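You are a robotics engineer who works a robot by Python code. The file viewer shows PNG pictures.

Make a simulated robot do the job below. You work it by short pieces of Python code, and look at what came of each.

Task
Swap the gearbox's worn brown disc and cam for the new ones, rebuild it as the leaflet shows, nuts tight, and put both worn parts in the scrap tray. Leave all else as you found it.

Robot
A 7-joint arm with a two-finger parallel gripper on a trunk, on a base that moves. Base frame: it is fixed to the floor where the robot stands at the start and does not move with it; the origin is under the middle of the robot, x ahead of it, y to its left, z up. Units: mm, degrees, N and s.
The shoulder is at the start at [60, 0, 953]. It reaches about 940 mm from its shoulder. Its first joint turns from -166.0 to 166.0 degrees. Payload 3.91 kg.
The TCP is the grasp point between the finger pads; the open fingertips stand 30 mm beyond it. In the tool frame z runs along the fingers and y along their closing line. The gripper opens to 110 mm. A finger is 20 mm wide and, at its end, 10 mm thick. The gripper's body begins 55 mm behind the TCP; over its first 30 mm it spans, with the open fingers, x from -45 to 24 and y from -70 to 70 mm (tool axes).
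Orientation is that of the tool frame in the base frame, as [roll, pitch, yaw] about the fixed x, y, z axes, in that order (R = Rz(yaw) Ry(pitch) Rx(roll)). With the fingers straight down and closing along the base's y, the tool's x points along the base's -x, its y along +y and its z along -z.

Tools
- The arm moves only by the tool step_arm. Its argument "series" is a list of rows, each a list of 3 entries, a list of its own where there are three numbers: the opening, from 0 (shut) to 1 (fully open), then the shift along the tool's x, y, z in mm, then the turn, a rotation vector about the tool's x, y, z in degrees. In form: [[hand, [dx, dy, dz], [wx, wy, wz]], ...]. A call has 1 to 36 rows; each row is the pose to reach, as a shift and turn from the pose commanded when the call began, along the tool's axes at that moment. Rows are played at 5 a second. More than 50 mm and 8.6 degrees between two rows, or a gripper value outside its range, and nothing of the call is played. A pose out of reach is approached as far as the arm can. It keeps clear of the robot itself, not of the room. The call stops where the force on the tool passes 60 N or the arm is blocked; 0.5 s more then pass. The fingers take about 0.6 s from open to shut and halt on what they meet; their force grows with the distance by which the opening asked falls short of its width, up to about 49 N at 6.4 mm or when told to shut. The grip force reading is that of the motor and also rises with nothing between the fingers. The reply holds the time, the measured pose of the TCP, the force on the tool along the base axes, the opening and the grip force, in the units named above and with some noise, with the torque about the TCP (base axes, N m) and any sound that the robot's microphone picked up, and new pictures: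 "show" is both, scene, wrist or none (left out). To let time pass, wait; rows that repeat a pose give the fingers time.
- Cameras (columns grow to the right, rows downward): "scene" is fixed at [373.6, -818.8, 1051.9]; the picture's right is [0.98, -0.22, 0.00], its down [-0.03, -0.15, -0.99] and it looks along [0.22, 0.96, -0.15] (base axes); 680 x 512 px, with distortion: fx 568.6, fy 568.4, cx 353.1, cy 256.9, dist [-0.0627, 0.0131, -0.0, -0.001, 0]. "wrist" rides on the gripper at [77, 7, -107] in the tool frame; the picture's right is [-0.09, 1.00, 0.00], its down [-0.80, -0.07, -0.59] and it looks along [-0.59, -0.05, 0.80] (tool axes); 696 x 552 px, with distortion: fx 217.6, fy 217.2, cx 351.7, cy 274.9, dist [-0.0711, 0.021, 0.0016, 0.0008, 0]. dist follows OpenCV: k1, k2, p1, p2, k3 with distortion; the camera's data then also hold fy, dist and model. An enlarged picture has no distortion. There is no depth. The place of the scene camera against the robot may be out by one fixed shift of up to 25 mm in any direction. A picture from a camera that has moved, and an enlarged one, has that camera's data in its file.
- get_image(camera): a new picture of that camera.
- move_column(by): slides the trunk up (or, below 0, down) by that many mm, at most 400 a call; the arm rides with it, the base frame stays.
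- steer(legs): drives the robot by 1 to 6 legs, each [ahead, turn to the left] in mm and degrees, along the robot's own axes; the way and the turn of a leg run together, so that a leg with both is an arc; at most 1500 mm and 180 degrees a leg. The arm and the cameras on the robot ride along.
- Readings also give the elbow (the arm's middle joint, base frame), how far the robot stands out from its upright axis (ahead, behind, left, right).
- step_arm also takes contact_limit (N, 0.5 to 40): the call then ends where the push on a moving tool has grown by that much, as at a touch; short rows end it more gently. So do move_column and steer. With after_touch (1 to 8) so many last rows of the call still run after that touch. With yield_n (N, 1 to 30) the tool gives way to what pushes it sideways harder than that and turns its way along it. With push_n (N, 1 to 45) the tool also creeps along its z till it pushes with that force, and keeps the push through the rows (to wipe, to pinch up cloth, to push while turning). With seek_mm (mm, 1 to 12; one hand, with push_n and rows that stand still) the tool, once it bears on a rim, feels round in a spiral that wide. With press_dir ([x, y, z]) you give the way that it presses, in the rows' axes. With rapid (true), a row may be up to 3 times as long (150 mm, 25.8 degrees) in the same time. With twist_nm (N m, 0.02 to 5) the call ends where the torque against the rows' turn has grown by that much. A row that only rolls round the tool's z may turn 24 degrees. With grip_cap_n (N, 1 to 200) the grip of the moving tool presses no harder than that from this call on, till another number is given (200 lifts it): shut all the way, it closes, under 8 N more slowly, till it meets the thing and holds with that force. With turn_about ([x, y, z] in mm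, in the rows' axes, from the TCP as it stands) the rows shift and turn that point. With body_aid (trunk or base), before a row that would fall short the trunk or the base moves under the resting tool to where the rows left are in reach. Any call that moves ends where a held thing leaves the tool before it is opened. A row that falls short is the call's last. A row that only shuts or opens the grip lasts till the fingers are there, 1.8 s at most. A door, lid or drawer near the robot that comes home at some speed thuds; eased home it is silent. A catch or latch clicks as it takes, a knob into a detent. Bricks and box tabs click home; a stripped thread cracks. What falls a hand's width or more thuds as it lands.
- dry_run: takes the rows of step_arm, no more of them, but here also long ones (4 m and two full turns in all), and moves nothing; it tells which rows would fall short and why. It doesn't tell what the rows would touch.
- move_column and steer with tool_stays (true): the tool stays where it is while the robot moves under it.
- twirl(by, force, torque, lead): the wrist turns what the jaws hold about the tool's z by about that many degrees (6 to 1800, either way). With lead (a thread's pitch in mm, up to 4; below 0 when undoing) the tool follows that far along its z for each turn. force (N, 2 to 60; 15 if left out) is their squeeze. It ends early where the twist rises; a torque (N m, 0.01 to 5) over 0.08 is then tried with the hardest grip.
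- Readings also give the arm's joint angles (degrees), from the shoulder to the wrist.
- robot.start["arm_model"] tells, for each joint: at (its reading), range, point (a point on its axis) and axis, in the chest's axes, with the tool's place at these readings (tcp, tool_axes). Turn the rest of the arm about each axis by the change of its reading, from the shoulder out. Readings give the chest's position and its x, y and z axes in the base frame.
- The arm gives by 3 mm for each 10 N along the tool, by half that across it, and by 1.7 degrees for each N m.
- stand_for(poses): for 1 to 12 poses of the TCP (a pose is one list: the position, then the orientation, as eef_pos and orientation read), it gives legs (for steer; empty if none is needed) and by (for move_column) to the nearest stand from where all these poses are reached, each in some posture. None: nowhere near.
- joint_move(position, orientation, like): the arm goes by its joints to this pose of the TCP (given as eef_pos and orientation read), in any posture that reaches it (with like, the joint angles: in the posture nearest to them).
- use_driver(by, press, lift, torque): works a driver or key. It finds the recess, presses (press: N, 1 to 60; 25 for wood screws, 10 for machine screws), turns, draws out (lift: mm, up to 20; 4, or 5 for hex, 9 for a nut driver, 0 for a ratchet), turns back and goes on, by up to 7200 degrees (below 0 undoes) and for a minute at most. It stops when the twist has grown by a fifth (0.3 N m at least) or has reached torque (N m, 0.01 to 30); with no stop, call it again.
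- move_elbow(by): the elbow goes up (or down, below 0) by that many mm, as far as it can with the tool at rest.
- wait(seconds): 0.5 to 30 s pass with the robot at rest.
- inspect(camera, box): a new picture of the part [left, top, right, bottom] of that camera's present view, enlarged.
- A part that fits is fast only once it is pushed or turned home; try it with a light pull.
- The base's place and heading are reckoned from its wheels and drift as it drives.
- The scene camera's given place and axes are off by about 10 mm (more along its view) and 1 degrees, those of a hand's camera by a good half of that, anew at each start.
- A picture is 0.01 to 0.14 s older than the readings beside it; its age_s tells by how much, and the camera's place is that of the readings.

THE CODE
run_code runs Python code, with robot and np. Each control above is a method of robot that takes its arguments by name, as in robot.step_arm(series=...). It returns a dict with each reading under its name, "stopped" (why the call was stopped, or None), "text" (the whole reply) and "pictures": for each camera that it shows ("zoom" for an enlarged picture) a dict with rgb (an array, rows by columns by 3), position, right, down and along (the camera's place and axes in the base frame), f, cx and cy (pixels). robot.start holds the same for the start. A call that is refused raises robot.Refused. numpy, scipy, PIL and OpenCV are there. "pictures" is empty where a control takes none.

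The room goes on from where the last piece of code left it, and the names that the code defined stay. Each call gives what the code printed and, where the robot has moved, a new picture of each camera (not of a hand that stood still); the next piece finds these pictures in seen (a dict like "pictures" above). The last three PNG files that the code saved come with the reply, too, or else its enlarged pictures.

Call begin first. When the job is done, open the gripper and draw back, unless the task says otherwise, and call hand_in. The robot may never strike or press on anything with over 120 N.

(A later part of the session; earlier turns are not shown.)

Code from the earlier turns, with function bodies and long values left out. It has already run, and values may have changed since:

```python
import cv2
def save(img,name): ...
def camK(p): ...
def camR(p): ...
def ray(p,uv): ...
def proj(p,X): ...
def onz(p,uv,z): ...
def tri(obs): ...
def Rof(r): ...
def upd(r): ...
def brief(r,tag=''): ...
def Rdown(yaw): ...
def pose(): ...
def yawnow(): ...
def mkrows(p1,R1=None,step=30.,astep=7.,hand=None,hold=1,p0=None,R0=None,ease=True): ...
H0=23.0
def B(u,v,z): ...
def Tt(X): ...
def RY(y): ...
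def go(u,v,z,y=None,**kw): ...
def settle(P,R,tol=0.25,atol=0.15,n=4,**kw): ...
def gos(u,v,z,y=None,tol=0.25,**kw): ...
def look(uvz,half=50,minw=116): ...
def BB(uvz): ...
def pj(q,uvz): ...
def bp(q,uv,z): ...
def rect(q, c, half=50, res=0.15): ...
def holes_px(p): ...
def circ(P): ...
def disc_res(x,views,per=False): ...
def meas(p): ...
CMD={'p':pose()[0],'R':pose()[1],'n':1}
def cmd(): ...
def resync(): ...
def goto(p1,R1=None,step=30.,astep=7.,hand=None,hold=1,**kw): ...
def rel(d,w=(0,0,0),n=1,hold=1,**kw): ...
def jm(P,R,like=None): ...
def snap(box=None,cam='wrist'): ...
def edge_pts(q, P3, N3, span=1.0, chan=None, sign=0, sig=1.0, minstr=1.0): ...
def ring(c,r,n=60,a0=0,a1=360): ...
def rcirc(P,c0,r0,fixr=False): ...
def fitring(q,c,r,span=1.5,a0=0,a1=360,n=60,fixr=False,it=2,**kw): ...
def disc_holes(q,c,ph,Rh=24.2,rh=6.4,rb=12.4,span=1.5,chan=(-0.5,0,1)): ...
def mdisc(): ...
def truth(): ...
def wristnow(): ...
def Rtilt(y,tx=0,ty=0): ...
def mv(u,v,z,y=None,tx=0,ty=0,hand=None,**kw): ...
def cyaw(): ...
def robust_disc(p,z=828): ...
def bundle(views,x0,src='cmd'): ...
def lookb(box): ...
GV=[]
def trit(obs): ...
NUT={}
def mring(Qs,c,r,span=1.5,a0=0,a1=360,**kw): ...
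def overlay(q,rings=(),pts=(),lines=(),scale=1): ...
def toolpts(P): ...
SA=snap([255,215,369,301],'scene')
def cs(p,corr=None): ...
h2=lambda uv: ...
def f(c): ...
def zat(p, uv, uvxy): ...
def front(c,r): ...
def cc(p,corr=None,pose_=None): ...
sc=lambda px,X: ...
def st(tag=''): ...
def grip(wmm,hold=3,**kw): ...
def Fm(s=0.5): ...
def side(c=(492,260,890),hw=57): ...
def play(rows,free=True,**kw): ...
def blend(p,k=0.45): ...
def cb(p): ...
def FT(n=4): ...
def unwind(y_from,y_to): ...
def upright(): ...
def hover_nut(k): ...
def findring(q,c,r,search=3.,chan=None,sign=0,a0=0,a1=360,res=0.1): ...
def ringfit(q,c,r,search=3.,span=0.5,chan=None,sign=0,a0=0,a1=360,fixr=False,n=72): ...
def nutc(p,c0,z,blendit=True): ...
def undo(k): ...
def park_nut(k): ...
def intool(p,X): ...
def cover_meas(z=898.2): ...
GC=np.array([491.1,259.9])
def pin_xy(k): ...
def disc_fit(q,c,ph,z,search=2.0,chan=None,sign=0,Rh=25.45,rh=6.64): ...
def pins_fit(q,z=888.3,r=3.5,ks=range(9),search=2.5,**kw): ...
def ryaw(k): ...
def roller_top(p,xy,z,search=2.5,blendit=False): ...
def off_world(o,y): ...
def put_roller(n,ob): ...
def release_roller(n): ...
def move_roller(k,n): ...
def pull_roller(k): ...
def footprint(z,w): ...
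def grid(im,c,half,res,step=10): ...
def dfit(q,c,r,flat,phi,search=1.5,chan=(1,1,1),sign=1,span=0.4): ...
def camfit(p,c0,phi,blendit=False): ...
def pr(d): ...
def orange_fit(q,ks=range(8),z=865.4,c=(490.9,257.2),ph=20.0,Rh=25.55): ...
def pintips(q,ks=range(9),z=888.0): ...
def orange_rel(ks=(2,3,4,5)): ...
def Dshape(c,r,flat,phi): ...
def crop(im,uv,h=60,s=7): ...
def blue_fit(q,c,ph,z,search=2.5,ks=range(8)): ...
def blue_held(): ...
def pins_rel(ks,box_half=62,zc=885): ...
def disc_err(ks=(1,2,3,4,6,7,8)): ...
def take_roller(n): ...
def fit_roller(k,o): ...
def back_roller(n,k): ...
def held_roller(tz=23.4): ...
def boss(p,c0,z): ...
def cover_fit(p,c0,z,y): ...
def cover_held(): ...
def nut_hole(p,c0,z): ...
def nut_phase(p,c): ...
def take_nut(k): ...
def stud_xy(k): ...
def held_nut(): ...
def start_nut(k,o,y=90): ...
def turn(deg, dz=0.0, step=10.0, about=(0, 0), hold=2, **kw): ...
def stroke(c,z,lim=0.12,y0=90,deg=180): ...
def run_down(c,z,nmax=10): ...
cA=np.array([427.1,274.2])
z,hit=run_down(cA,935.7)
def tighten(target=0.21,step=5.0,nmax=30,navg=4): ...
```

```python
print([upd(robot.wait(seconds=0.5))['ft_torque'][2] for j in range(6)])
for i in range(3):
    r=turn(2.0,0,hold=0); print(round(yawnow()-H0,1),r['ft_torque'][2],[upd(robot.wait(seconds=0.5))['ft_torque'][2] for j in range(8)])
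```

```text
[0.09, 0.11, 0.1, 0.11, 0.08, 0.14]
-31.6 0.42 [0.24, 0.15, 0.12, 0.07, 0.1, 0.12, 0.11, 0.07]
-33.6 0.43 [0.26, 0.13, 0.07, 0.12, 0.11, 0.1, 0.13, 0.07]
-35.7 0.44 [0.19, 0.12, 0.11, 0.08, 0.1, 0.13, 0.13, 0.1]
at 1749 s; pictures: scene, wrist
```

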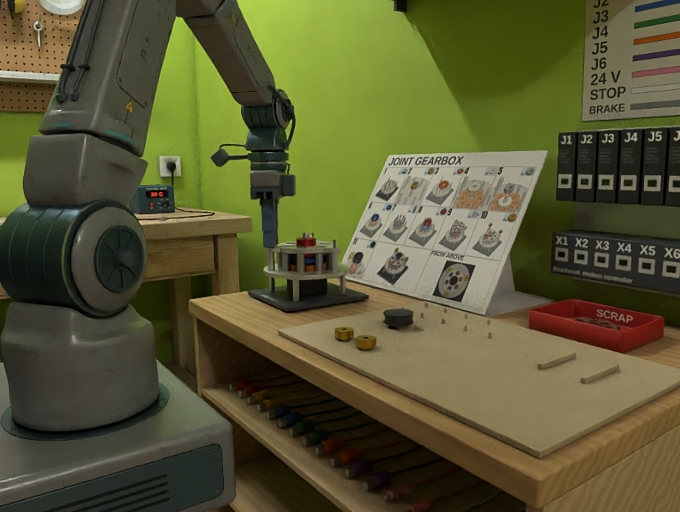

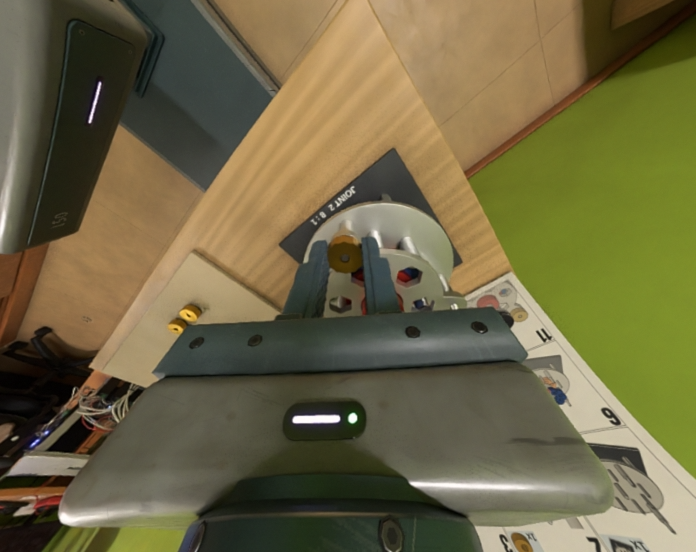

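```python
def tighten(target=0.33,step=4.0,nmax=30):
    y0=yawnow(); out=[]; T=0
    for i in range(nmax):
        r=turn(step,0,hold=0); txt=r['text']; T=r['ft_torque'][2]; out.append((float(round((y0-yawnow())%360,1)),T))
        if any(k in txt for k in('crack','sound','heard')): print(txt); break
        if r['stopped']: print(r['stopped']); break
        if len(out)>1 and (out[-1][1]+out[-2][1])/2>=target: break
    print(out); st('tight'); return T
def leave():
    r=grip(34); r=rel((0,0,20),n=5,contact_limit=4); r=rel((0,0,35),n=2); u,v,z=Tt(CMD['p']); r=go(u,v,985,0)
leave()
def begin_nut(k):
    o=take_nut(k)
    if o is None: return None
    o=held_nut()
    if not start_nut(k,o): return None
    r=rel((0,0,-1.5),n=2); print(Fm())
    r=turn(180,0.6,step=8,about=o[:2],twist_nm=0.2); st('half turn')
    if r['stopped']: return None
    r=rel((0,0,3.0),n=4,contact_limit=5); st('pull')
    if not r['stopped']: return None
    return Tt(CMD['p'])[:2]+off_world(o,cyaw())
cB=begin_nut('B'); print(cB)
s=side((500,220,900))
```

```text
take B [384.89  -9.4  821.8 ] 3.31 lobes 11.2 11.3 yaw -3.8 [-0.55  0.22 36.2 ]
grip t 1762.4 uvz [384.45 -10.01 842.5 ] cmd [384.61  -9.49 841.3 ] yaw -4.1 F [-0.09  0.08  0.09] T [ 0.01 -0.03  0.01] w 23.2 g 29.3 j7 -0.3
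held [ 0.02  0.26 19.5 ] 3.34
   held [ 0.43  0.32 19.5 ] 3.3 0.05 [ 0.97  0.01 19.5 ] 12.83
STOP stopped in row 5: the force on the tool changed by as much as was asked; the commanded pose now lies on the row's line, as far along as the tool got
   stop z 947.2 [0.12 0.09 0.19]
STOP stopped in row 4: the force on the tool changed by as much as was asked; the commanded pose now lies on the row's line, as far along as the tool got
   stop z 948.1 [-0.02 -0.28  0.87]
STOP stopped in row 5: the force on the tool changed by as much as was asked; the commanded pose now lies on the row's line, as far along as the tool got
   stop z 946.9 [-0.16 -0.54 -0.15]
STOP stopped in row 4: the force on the tool changed by as much as was asked; the commanded pose now lies on the row's line, as far along as the tool got
   stop z 947.9 [-0.23  0.33  0.19]
STOP stopped in row 12: the force on the tool changed by as much as was asked; the commanded pose now lies on the row's line, as far along as the tool got
   stop z 938.6 [-1.63  0.14  0.53]
[-2.53  0.74  4.77]
half turn t 1794.1 uvz [510.65 197.47 936.5 ] cmd [511.15 195.31 936.5 ] yaw -89.9 F [-1.32  2.11  1.98] T [ 0.09 -0.06  0.05] w 23.1 g 29.6 j7 105.5
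pull t 1795.3 uvz [510.65 197.47 936.5 ] cmd [511.15 195.31 939.5 ] yaw -89.9 F [ 0.55  3.35 -3.  ] T [ 0.14 -0.07  0.  ] w 23.1 g 28.9 j7 105.5
None
at 1795 s; pictures: scene, wrist, 1450_zoom.png, 1452_zoom.png, 1481_zoom.png
```

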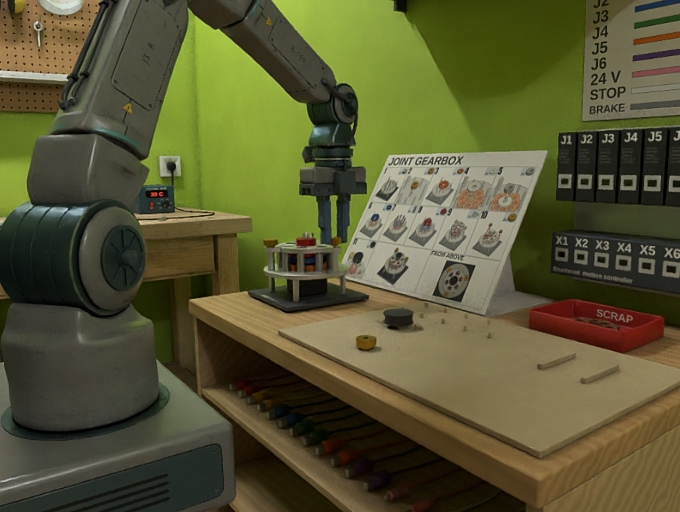

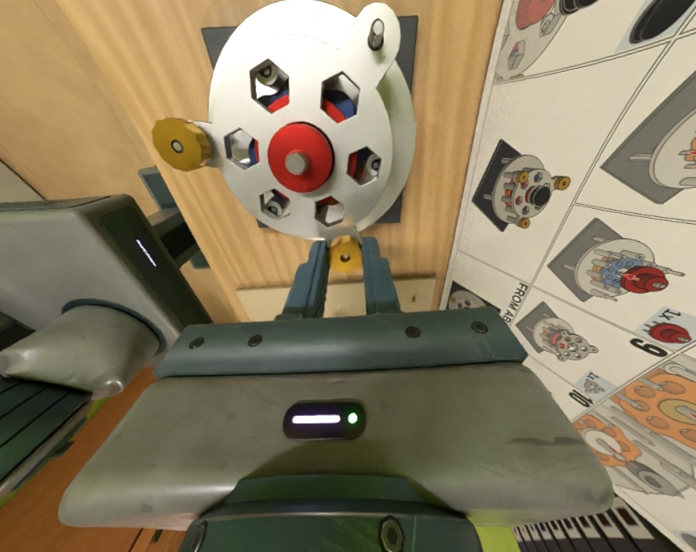

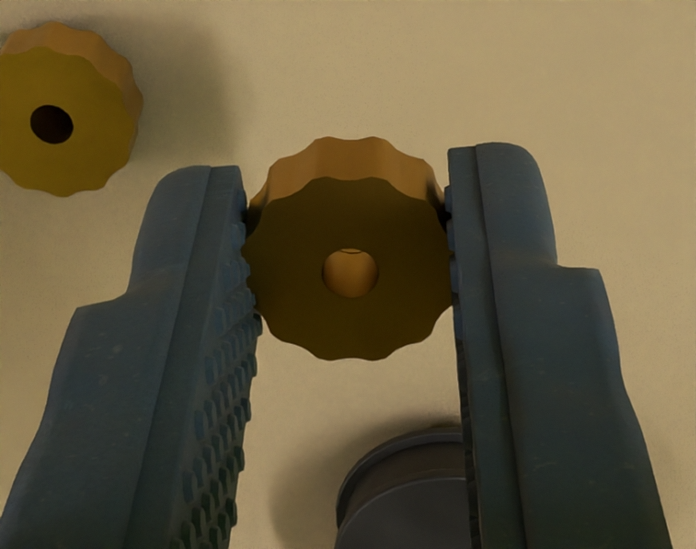

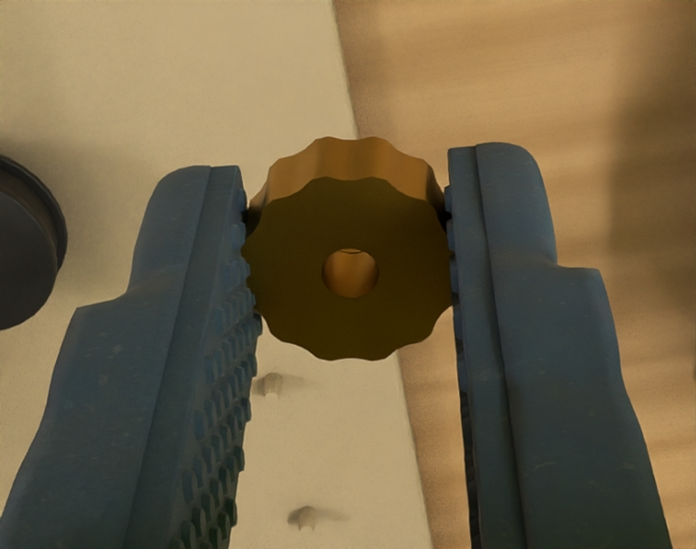

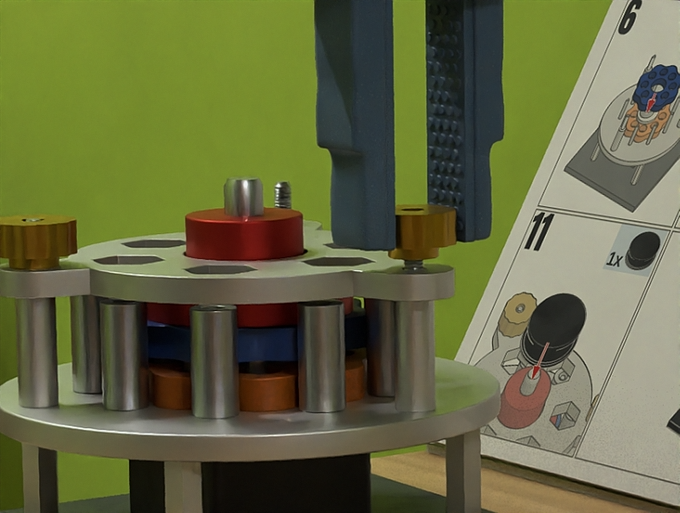

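```python
r=rel((0,0,-2.0),n=2)
cB=np.array([511.3,196.6]); z,hit=run_down(cB,935.7); print(z,hit)
if hit: T=tighten(0.33)
p=look((*NUT['B'][:2],912),20); s=side((500,220,900))
```

```text
stroke t 1809.7 uvz [511.37 197.38 935.4 ] cmd [511.3 196.6 935.2] yaw -90.1 F [-0.58 -1.05  0.01] T [ 0.03 -0.    0.  ] w 23.0 g 49.1 j7 105.9
stroke t 1823.2 uvz [511.98 197.02 935.2 ] cmd [511.3 196.6 934.7] yaw -90.1 F [-0.69 -0.84  0.33] T [ 0.   -0.02  0.02] w 23.2 g 48.7 j7 106.8
stroke t 1836.4 uvz [511.54 196.23 933.2 ] cmd [511.3 196.6 934.2] yaw -89.9 F [1.22 1.86 0.17] T [-0.    0.02  0.01] w 22.9 g 49.2 j7 107.0
stroke t 1850.0 uvz [511.2 198.  932.7] cmd [511.3 196.6 933.7] yaw -89.9 F [-0.44  0.06  0.27] T [-0.02 -0.    0.01] w 23.0 g 49.2 j7 107.5
stroke t 1863.9 uvz [510.94 196.37 931.6 ] cmd [511.3 196.6 933.2] yaw -90.1 F [-0.49 -0.52 -0.31] T [ 0.03 -0.08  0.  ] w 22.9 g 48.6 j7 107.9
stroke t 1878.0 uvz [510.11 198.24 932.6 ] cmd [511.3 196.6 932.7] yaw -90.3 F [-0.53  2.84  1.88] T [0.02 0.05 0.01] w 23.1 g 48.6 j7 108.4
stroke t 1891.8 uvz [510.59 196.3  931.2 ] cmd [511.3 196.6 932.2] yaw -89.9 F [-1.06  0.26  0.14] T [ 0.03 -0.03 -0.04] w 22.9 g 49.2 j7 108.2
stroke t 1901.1 uvz [510.45 195.71 931.4 ] cmd [510.45 195.71 931.4 ] yaw 77.4 F [-0.23 -0.55 -0.5 ] T [-0.03  0.04 -0.09] w 23.0 g 49.0 j7 -46.7
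   !! stopped in row 3: the torque grew by the amount asked; the commanded pose is now the measured one
932.2 True
[(3.5, 0.14), (7.5, 0.16), (11.5, 0.15), (15.5, 0.15), (19.5, 0.17), (23.4, 0.18), (27.4, 0.21), (31.7, 0.09), (35.4, 0.24), (39.4, 0.24), (43.2, 0.24), (47.2, 0.25), (51.3, 0.28), (55.4, 0.24), (59.3, 0.24), (63.5, 0.27), (67.1, 0.26), (71.3, 0.3), (75.1, 0.29), (79.3, 0.33), (83.3, 0.36)]
tight t 1913.2 uvz [510.59 195.54 931.3 ] cmd [510.53 195.63 931.35] yaw -5.9 F [-1.61 -0.73  0.1 ] T [-0.03 -0.03  0.36] w 23.0 g 48.8 j7 30.0
at 1913 s; pictures: scene, wrist, 1553_zoom.png, 1554_zoom.png
```

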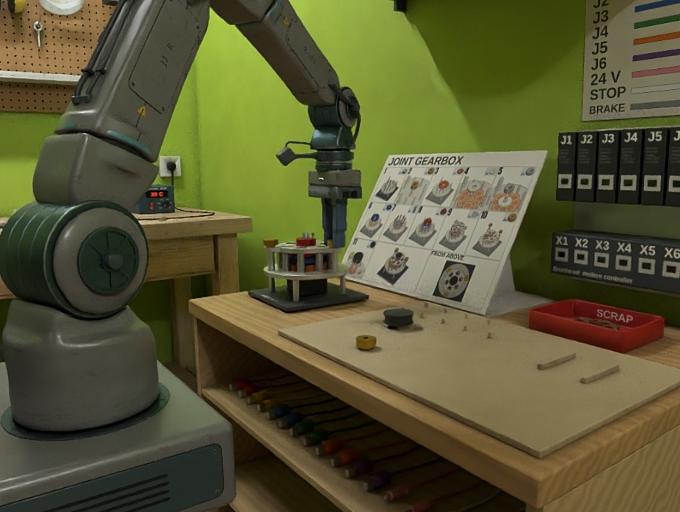

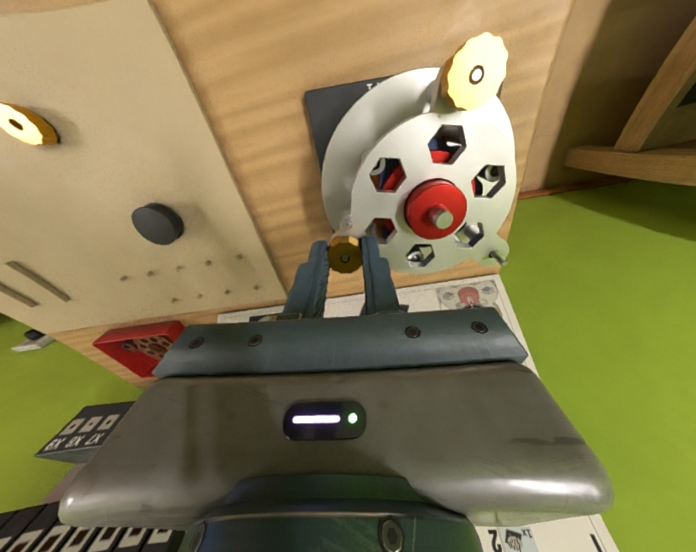

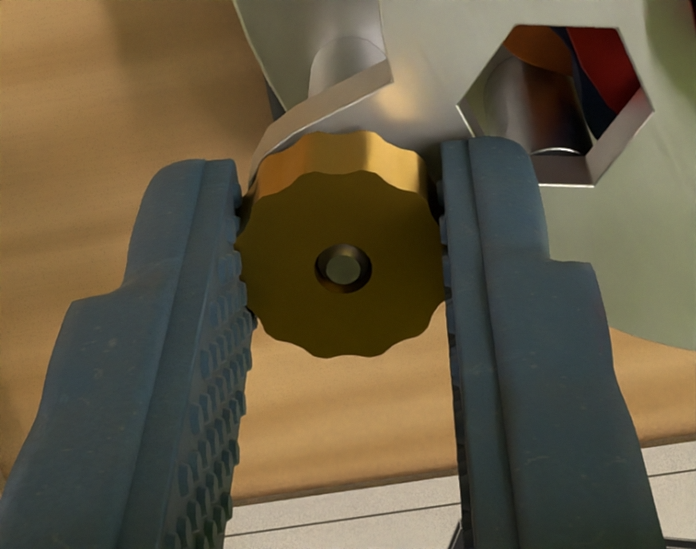

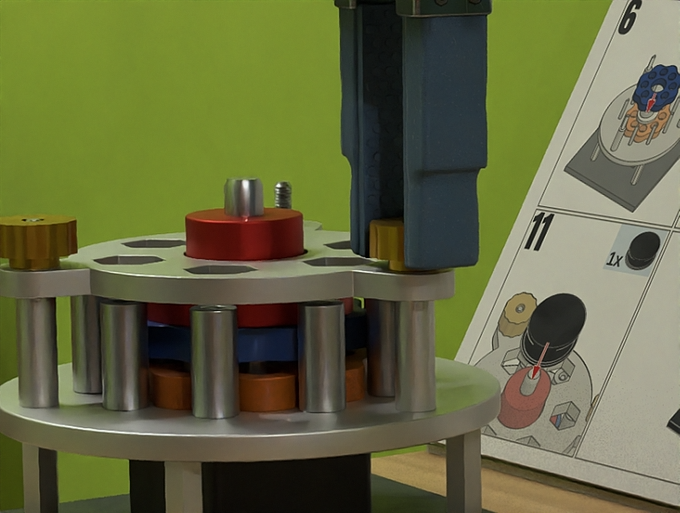

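```python
T=tighten(0.39,4,7)
leave()
def begin_nut(k):
    o=take_nut(k)
    if o is None: return None
    o=held_nut()-np.array([0.2,0.1,0])
    if not start_nut(k,o): return None
    r=rel((0,0,-1.5),n=2); print(Fm())
    r=turn(180,0.6,step=8,about=o[:2],twist_nm=0.2); st('half turn')
    if r['stopped']: return None
    r=rel((0,0,3.0),n=4,contact_limit=5); st('pull')
    if not r['stopped']:
        if r['ft_force'][2]>-1.8: return None
        r=rel((0,0,-2.0),n=2)
    return Tt(CMD['p'])[:2]+off_world(o,cyaw())
cC=begin_nut('C'); print(cC)
s=side((520,290,900))
```

```text
[(3.7, 0.35), (7.8, 0.33), (11.9, 0.38), (15.8, 0.36), (20.0, 0.4), (23.9, 0.4)]
tight t 1916.4 uvz [511.93 196.38 932.3 ] cmd [510.69 195.7  931.44] yaw -29.8 F [ 0.11 -1.79  0.  ] T [ 0.01 -0.03  0.4 ] w 23.0 g 49.1 j7 52.4
take C [384.59 -58.4  821.8 ] 3.32 lobes 19.7 19.6 yaw 4.7 [ 0.01  0.59 36.2 ]
grip t 1930.7 uvz [385.62 -58.96 841.8 ] cmd [384.63 -58.69 841.3 ] yaw 4.8 F [-0.01 -0.42  0.16] T [-0.06 -0.01  0.01] w 23.1 g 26.5 j7 -18.8
held [-1.    0.14 19.5 ] 3.34
   held [-0.68  0.2  19.5 ] 3.32 0.06 [-0.54  0.02 19.5 ] 12.63
STOP stopped in row 15: the force on the tool changed by as much as was asked; the commanded pose now lies on the row's line, as far along as the tool got
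   stop z 936.5 [-1.58 -0.17  0.53]
[-3.97 -1.45  2.16]
half turn t 1949.8 uvz [535.46 309.92 935.3 ] cmd [536.21 309.41 934.4 ] yaw -90.4 F [0.05 0.73 2.93] T [-0.03  0.01  0.04] w 23.1 g 26.1 j7 114.1
pull t 1951.4 uvz [535.46 309.92 935.3 ] cmd [536.21 309.41 935.3 ] yaw -90.0 F [-1.01 -0.33 -0.5 ] T [-0.03  0.   -0.01] w 23.1 g 25.7 j7 113.9
   !! stopped in row 5: the force on the tool changed by as much as was asked; the commanded pose now lies on the row's line, as far along as the tool got
[536.31 308.54]
at 1951 s; pictures: scene, wrist, 1575_zoom.png, 1577_zoom.png, 1586_zoom.png
```

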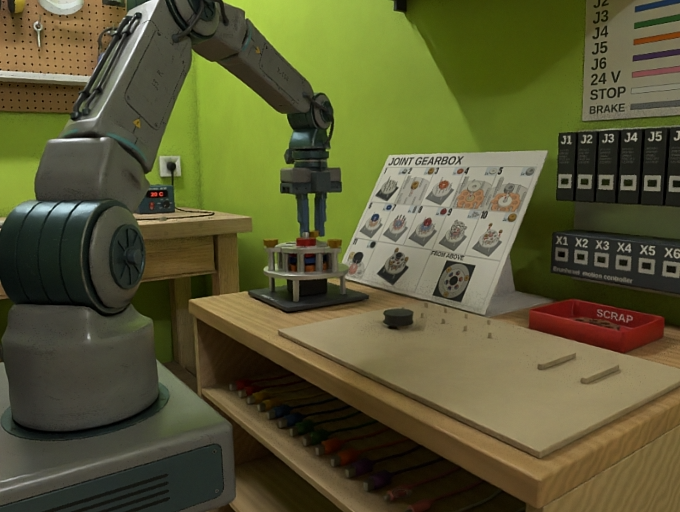

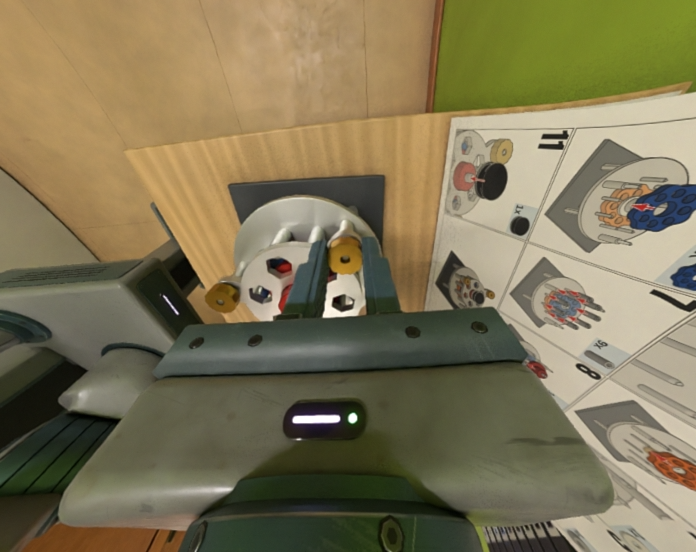

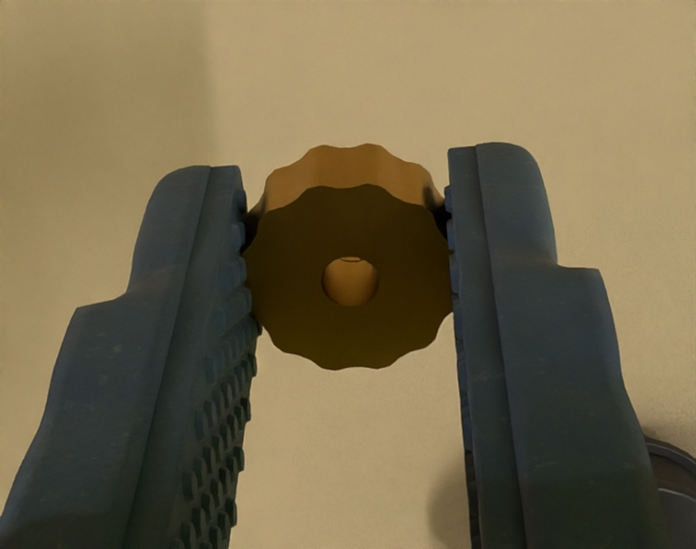

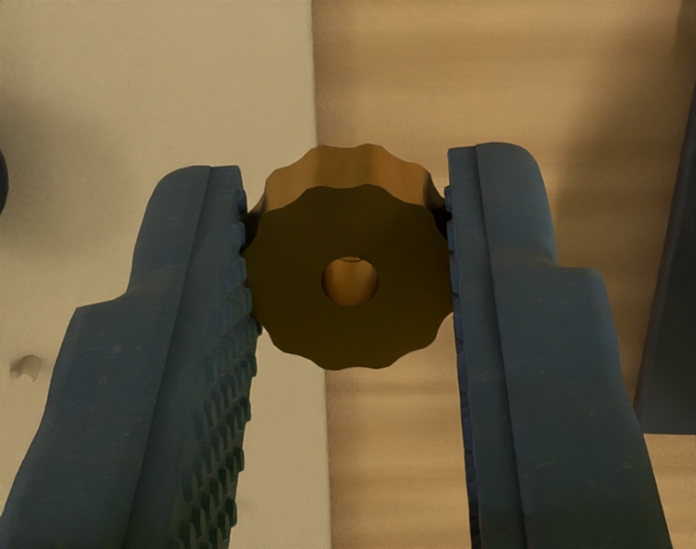

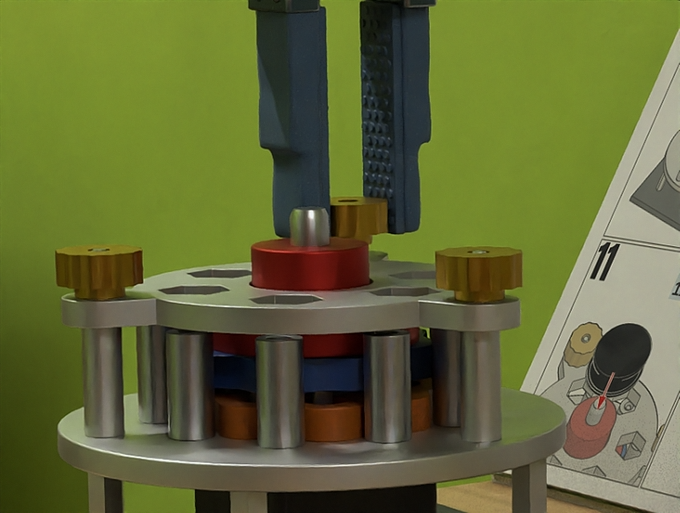

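```python
cC=np.array([536.1,308.6]); z,hit=run_down(cC,935.6); print(z,hit)
if hit:
    T=tighten(0.39)
    p=look((*NUT['C'][:2],912),20)
    leave()
    r=go(*GC,985,0); r=mv(*GC,965,0,hand=56/110)
    P=look((*GC,915),45); q=cb(P); print('boss',ringfit(q,(*GC,909.6),17.5,2.5,0.5),'stub',ringfit(q,(*GC,920.8),5.0,2.5,0.7))
    r=go(*GC,990,0); r=go(483.3,-9.5,985,0); r=mv(483.3,-9.5,862,0,step=20)
    p=look((483.3,-9.5,826),40); c,rr,m=ringfit(cc(p),(483.3,-9.5,826.3),22,3,0.5); print(c,rr,intool(p,c))
```

```text
stroke t 1965.4 uvz [536.56 308.15 936.  ] cmd [536.1 308.6 935.1] yaw -90.1 F [-0.1  -0.92  0.23] T [ 0.01 -0.04 -0.01] w 23.1 g 49.0 j7 114.5
stroke t 1979.1 uvz [536.21 309.38 934.  ] cmd [536.1 308.6 934.6] yaw -90.2 F [-2.45 -3.44  0.09] T [-0.01  0.    0.01] w 23.0 g 49.4 j7 115.1
stroke t 1992.8 uvz [535.82 307.7  933.8 ] cmd [536.1 308.6 934.1] yaw -90.5 F [-0.64 -3.09 -0.05] T [ 0.   -0.07  0.03] w 23.1 g 48.5 j7 115.4
stroke t 2006.1 uvz [535.77 307.83 933.8 ] cmd [536.1 308.6 933.6] yaw -90.1 F [-0.   -1.75  0.09] T [ 0.03 -0.02 -0.03] w 22.8 g 48.8 j7 115.4
stroke t 2019.8 uvz [535.62 306.7  933.6 ] cmd [536.1 308.6 933.1] yaw -90.2 F [-1.   -1.1   0.14] T [ 0.    0.   -0.01] w 23.1 g 49.2 j7 115.6
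stroke t 2034.2 uvz [536.22 307.1  932.3 ] cmd [536.1 308.6 932.6] yaw -90.3 F [-1.52 -3.22  0.  ] T [ 0.05 -0.03  0.02] w 22.8 g 49.2 j7 115.9
stroke t 2048.6 uvz [536.2  307.32 932.8 ] cmd [536.1 308.6 932.1] yaw -89.9 F [-2.32 -3.36  0.36] T [ 0.01 -0.    0.05] w 23.0 g 49.4 j7 115.7
stroke t 2057.9 uvz [535.66 308.09 931.7 ] cmd [535.66 308.09 931.7 ] yaw 80.4 F [-1.09  0.25  0.2 ] T [ 0.04  0.01 -0.13] w 22.9 g 48.7 j7 -38.6
   !! stopped in row 3: the torque grew by the amount asked; the commanded pose is now the measured one
932.1 True
[(3.7, 0.12), (7.5, 0.14), (11.7, 0.15), (15.6, 0.15), (19.6, 0.15), (23.4, 0.17), (27.4, 0.17), (31.3, 0.18), (35.5, 0.23), (39.4, 0.24), (43.6, 0.13), (47.2, 0.22), (51.6, 0.26), (55.3, 0.27), (59.5, 0.29), (63.2, 0.29), (67.3, 0.26), (71.2, 0.32), (75.3, 0.29), (79.0, 0.31), (83.1, 0.35), (87.2, 0.39), (91.3, 0.33), (95.1, 0.27), (99.1, 0.39), (103.1, 0.36), (106.9, 0.39), (110.9, 0.32), (115.1, 0.41), (119.1, 0.45)]
tight t 2074.2 uvz [536.29 308.8  932.3 ] cmd [536.01 308.28 931.89] yaw -38.7 F [-1.04 -4.23 -1.1 ] T [ 0.03 -0.02  0.45] w 22.9 g 49.0 j7 69.4
boss (array([491.86, 259.65, 909.6 ]), np.float64(17.73847138720531), np.float64(0.07231638574783261)) stub (array([491.94, 259.63, 920.8 ]), np.float64(4.792502769036934), np.float64(0.03925925660469076))
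[482.97  -8.68 826.3 ] 22.125922926915568 [ 0.33  0.82 35.7 ]
at 2087 s; pictures: scene, wrist, 1666_zoom.png, 1674_zoom.png, 1678_zoom.png
```

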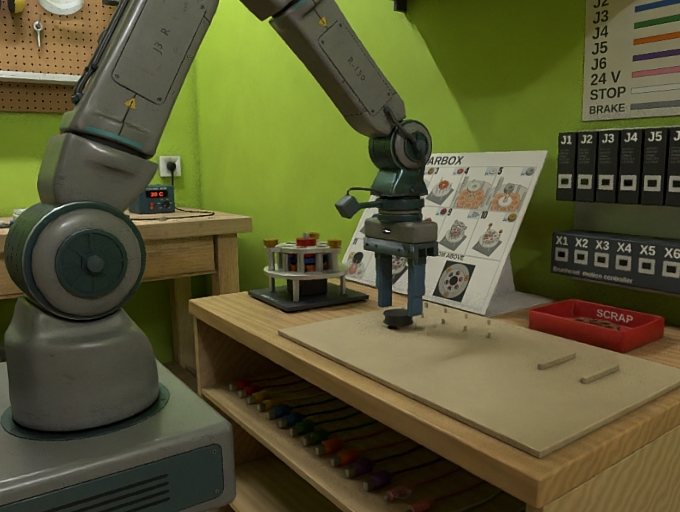

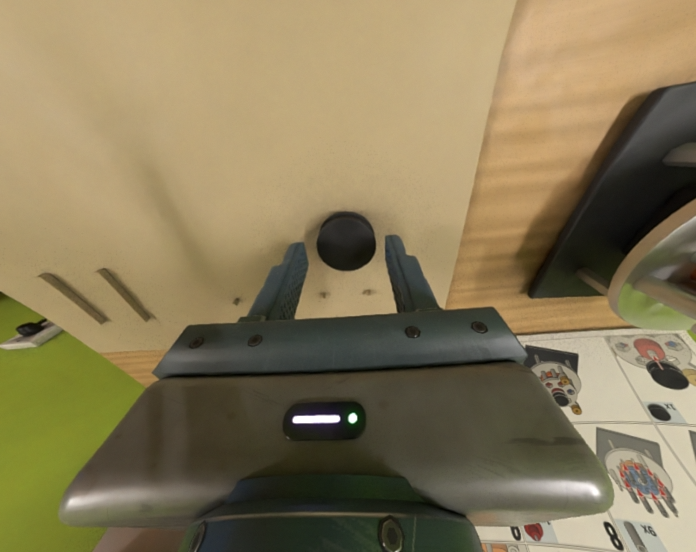

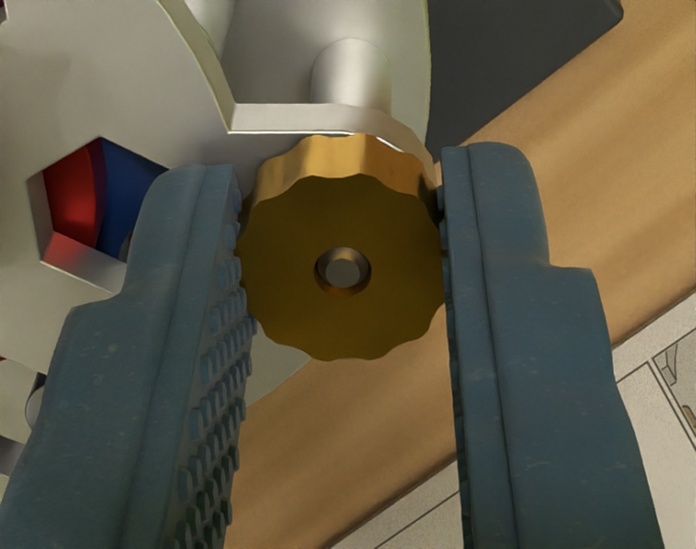

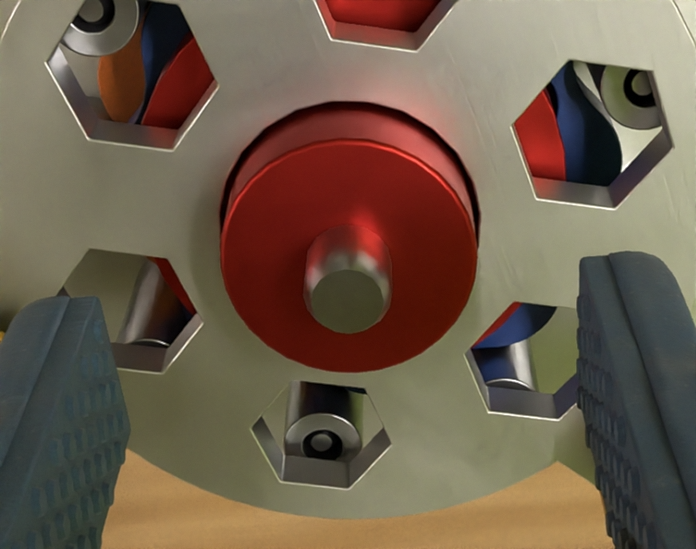

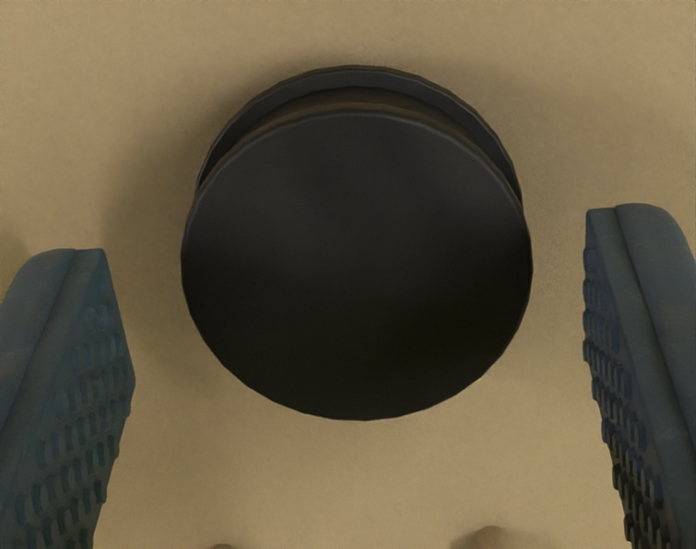

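```python
r=go(483.3,-9.0,839.3,0,step=2,contact_limit=3); st('down')
r=grip(0,hold=4,grip_cap_n=200); st('grip')
r=rel((0,0,15),n=4,contact_limit=6); r=go(483.3,-9,990,0,step=25); r=go(*GC,990,0,step=25); r=mv(*GC,975,0)
X=Tt(CMD['p'])-[0,0,12.3]; p=look(X,42); c,rr,m=ringfit(cc(p),X,22,3,0.5,a0=-75,a1=75,fixr=False); c,rr,m=fitring(cc(p),c,22,0.6,n=120)[:3]
cp_=Tt(cc(p)['position']); c2=cp_+(c-cp_)*22.0/rr
KO=intool(p,c); print(KO,rr,intool(p,c2))
save(overlay(cc(p),[(c,rr)]),'g0.png')
s=side((492,260,915)); save(s['rgb'],'g1.png')
```

```text
down t 2089.9 uvz [483.83  -9.29 838.2 ] cmd [483.3  -9.  839.3] yaw 0.0 F [0.08 0.18 0.1 ] T [-0.   -0.01  0.07] w 56.3 g 0.1 j7 -5.2
grip t 2091.1 uvz [483.87  -9.2  838.2 ] cmd [483.3  -9.  839.3] yaw 0.0 F [ 0.04 -0.07  0.06] T [ 0.01 -0.03  0.01] w 42.8 g 48.4 j7 -5.2
[-0.6  -0.01 12.3 ] 21.986110523892748 [-0.65 -0.02 12.38]
at 2097 s; pictures: scene, wrist, g0.png, g1.png
```

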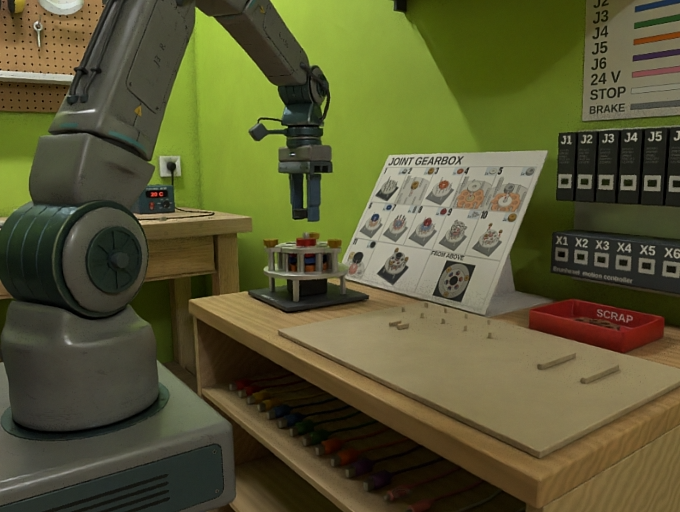

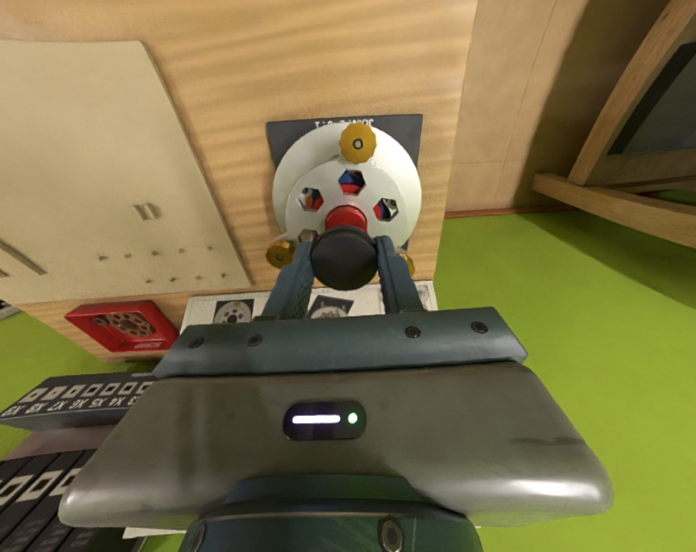

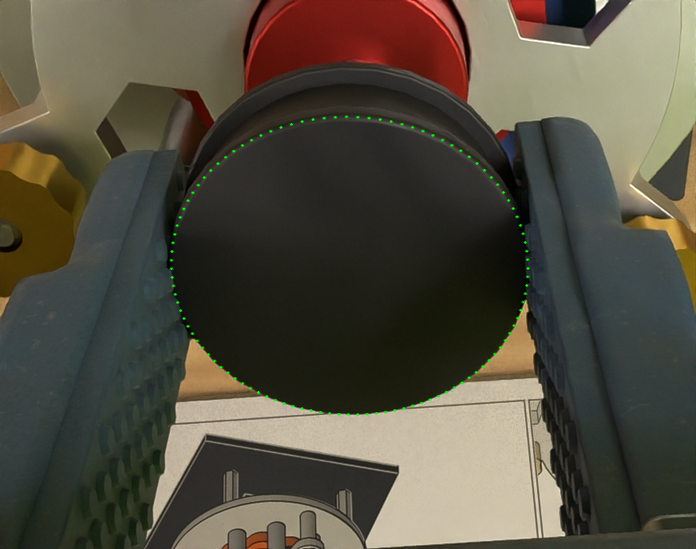

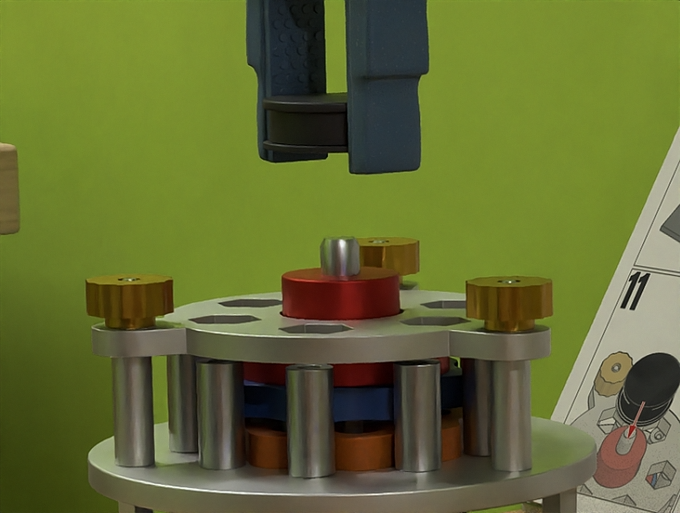

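```python
t=np.array([491.7,259.7])-off_world(KO,0)
r=mv(*t,952,0,step=8)
r=go(*t,934,0,step=1.0,contact_limit=3.5); st('down'); print(Fm())
s=side((492,260,905))
```

```text
STOP stopped in row 19: the force on the tool changed by as much as was asked; the commanded pose now lies on the row's line, as far along as the tool got
down t 2102.9 uvz [491.2  259.39 935.8 ] cmd [491.1  259.71 935.8 ] yaw 0.0 F [-0.65 -1.03  0.9 ] T [0.   0.   0.02] w 42.8 g 49.2 j7 32.5
   !! heard: snap
   !! stopped in row 19: the force on the tool changed by as much as was asked; the commanded pose now lies on the row's line, as far along as the tool got
[-0.14 -0.26  0.49]
at 2103 s; pictures: scene, wrist, 1692_zoom.png
```

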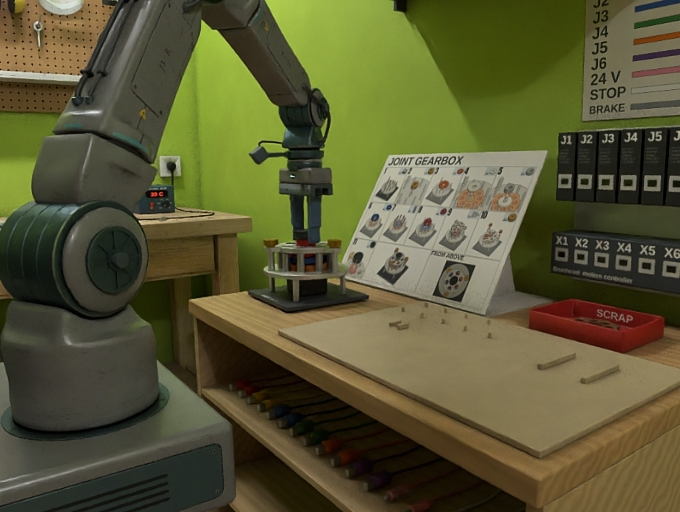

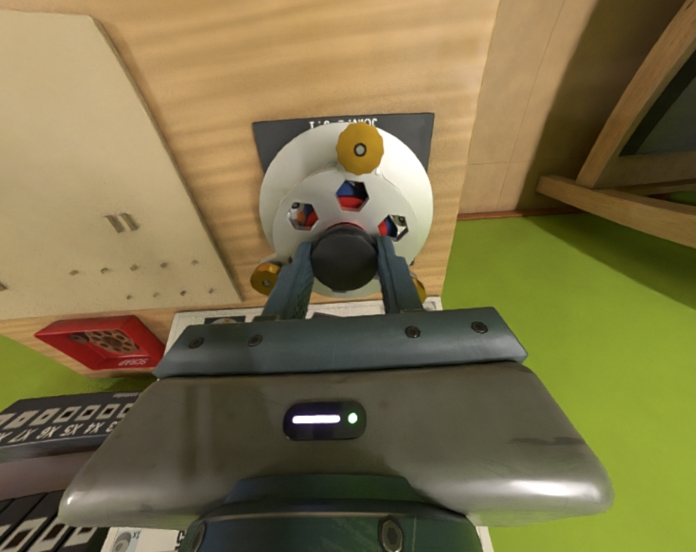

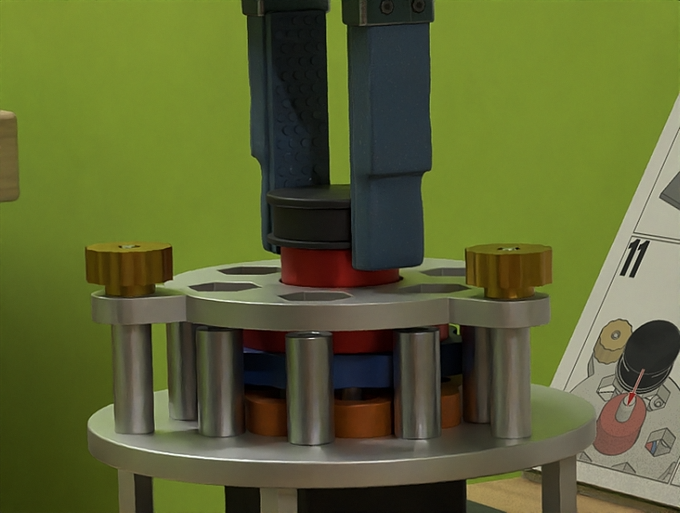

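```python
r=rel((0,0,-4),n=6,contact_limit=12); st('press'); print(Fm())
r=rel((0,0,2.2),n=4,contact_limit=3); st('pull'); print(Fm(1.0))
r=rel((0,0,-6),n=8,contact_limit=12); st('press'); print(Fm())
r=grip(56); r=rel((0,0,30),n=6,contact_limit=4); st()
r=go(490,250,1000,0,hand=1.0); r=mv(490,250,1000,0)
FIN=look((465,250,900),105)
s=snap([255,215,369,301],'scene')
save(np.hstack([GV[0]['rgb'],FIN['rgb']]),'g0.png')
save(np.hstack([cv2.resize(x['rgb'][60:400],None,fx=1,fy=1) for x in (SA,s)]),'g1.png')
```

```text
press t 2105.0 uvz [491.11 259.43 935.8 ] cmd [491.1  259.71 931.8 ] yaw 0.0 F [-0.55 -1.29  9.5 ] T [-0.01  0.05 -0.01] w 42.8 g 48.7 j7 32.5
[-0.49 -0.42  9.17]
pull t 2106.7 uvz [491.2  259.39 935.8 ] cmd [491.1  259.71 934.  ] yaw 0.0 F [-0.81 -0.63  4.8 ] T [-0.01  0.01  0.01] w 42.8 g 49.0 j7 32.5
[-0.18 -0.81  4.21]
press t 2110.1 uvz [492.72 260.16 935.6 ] cmd [491.1  259.71 935.6 ] yaw 0.0 F [-0.06 -1.17 -0.4 ] T [-0.01  0.02 -0.01] w 42.8 g 49.5 j7 32.6
   !! stopped in row 9: the force on the tool changed by as much as was asked; the commanded pose now lies on the row's line, as far along as the tool got
[ 0.04 -0.82 -0.06]
 t 2113.1 uvz [491.91 259.53 965.2 ] cmd [491.1  259.71 965.6 ] yaw 0.0 F [0.56 0.3  0.4 ] T [-0.01  0.01  0.01] w 55.9 g 0.0 j7 32.3
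at 2115 s; pictures: scene, wrist, g0.png, g1.png
```

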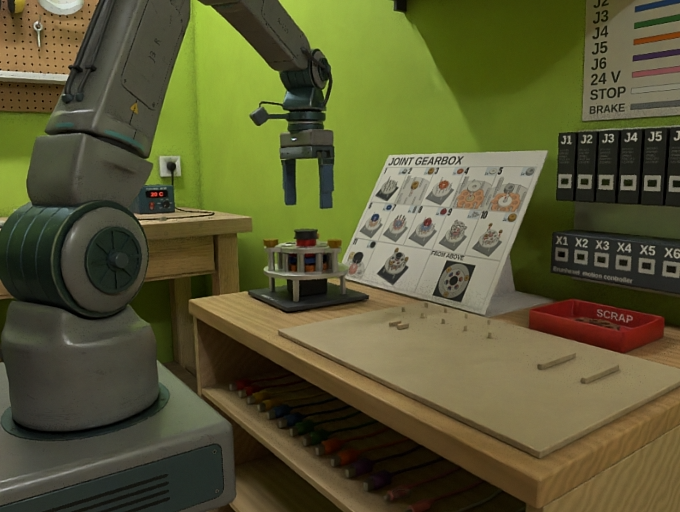

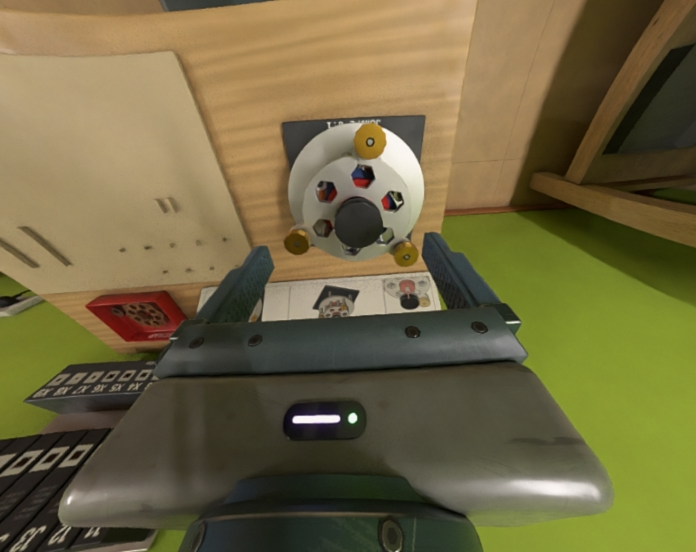

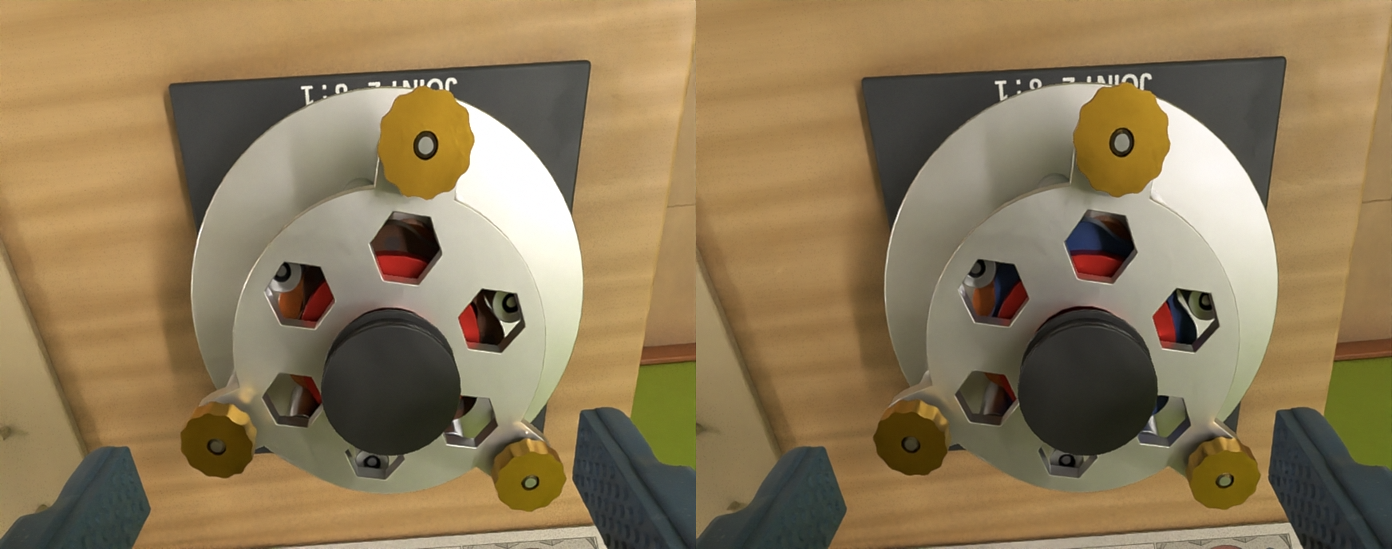

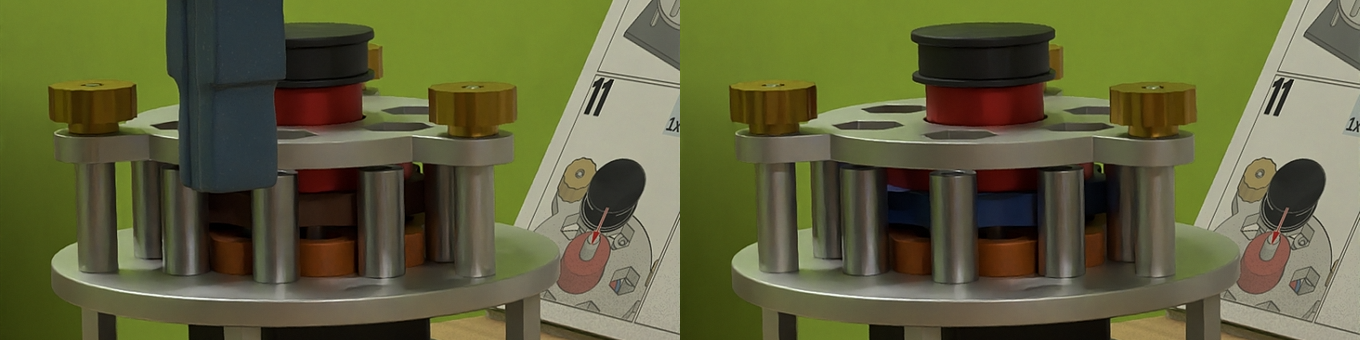

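```python
r=go(330,0,1060,0,hand=1.0)
print(st())
r=robot.get_image(camera='scene')
print(r['text'][:800])
```

```text
t 2118.0 uvz [ 330.56   -2.35 1060.1 ] cmd [ 330.   -0. 1060.] yaw 0.0 F [-0.36  0.69  0.7 ] T [-0.01  0.   -0.01] w 109.9 g 0.1 j7 3.7
None
taken
at 2118 s; pictures: scene, wrist
```

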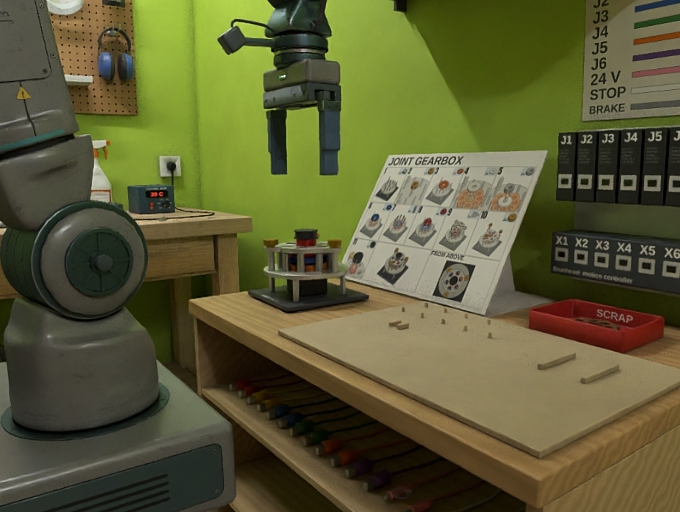

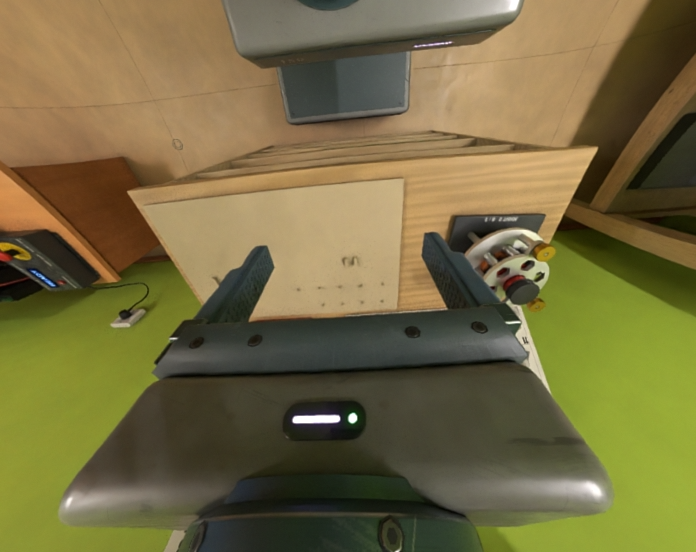

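```python
from PIL import Image
for n,b in (('fin_g',[240,205,380,315]),('fin_t',[520,270,680,370]),('fin_l',[335,140,555,320])):
    r=robot.inspect(camera='scene',box=b)
    Image.fromarray(r['pictures']['zoom']['rgb']).save(n+'.png')
```

```text
at 2118 s; pictures: fin_g.png, fin_t.png, fin_l.png
```

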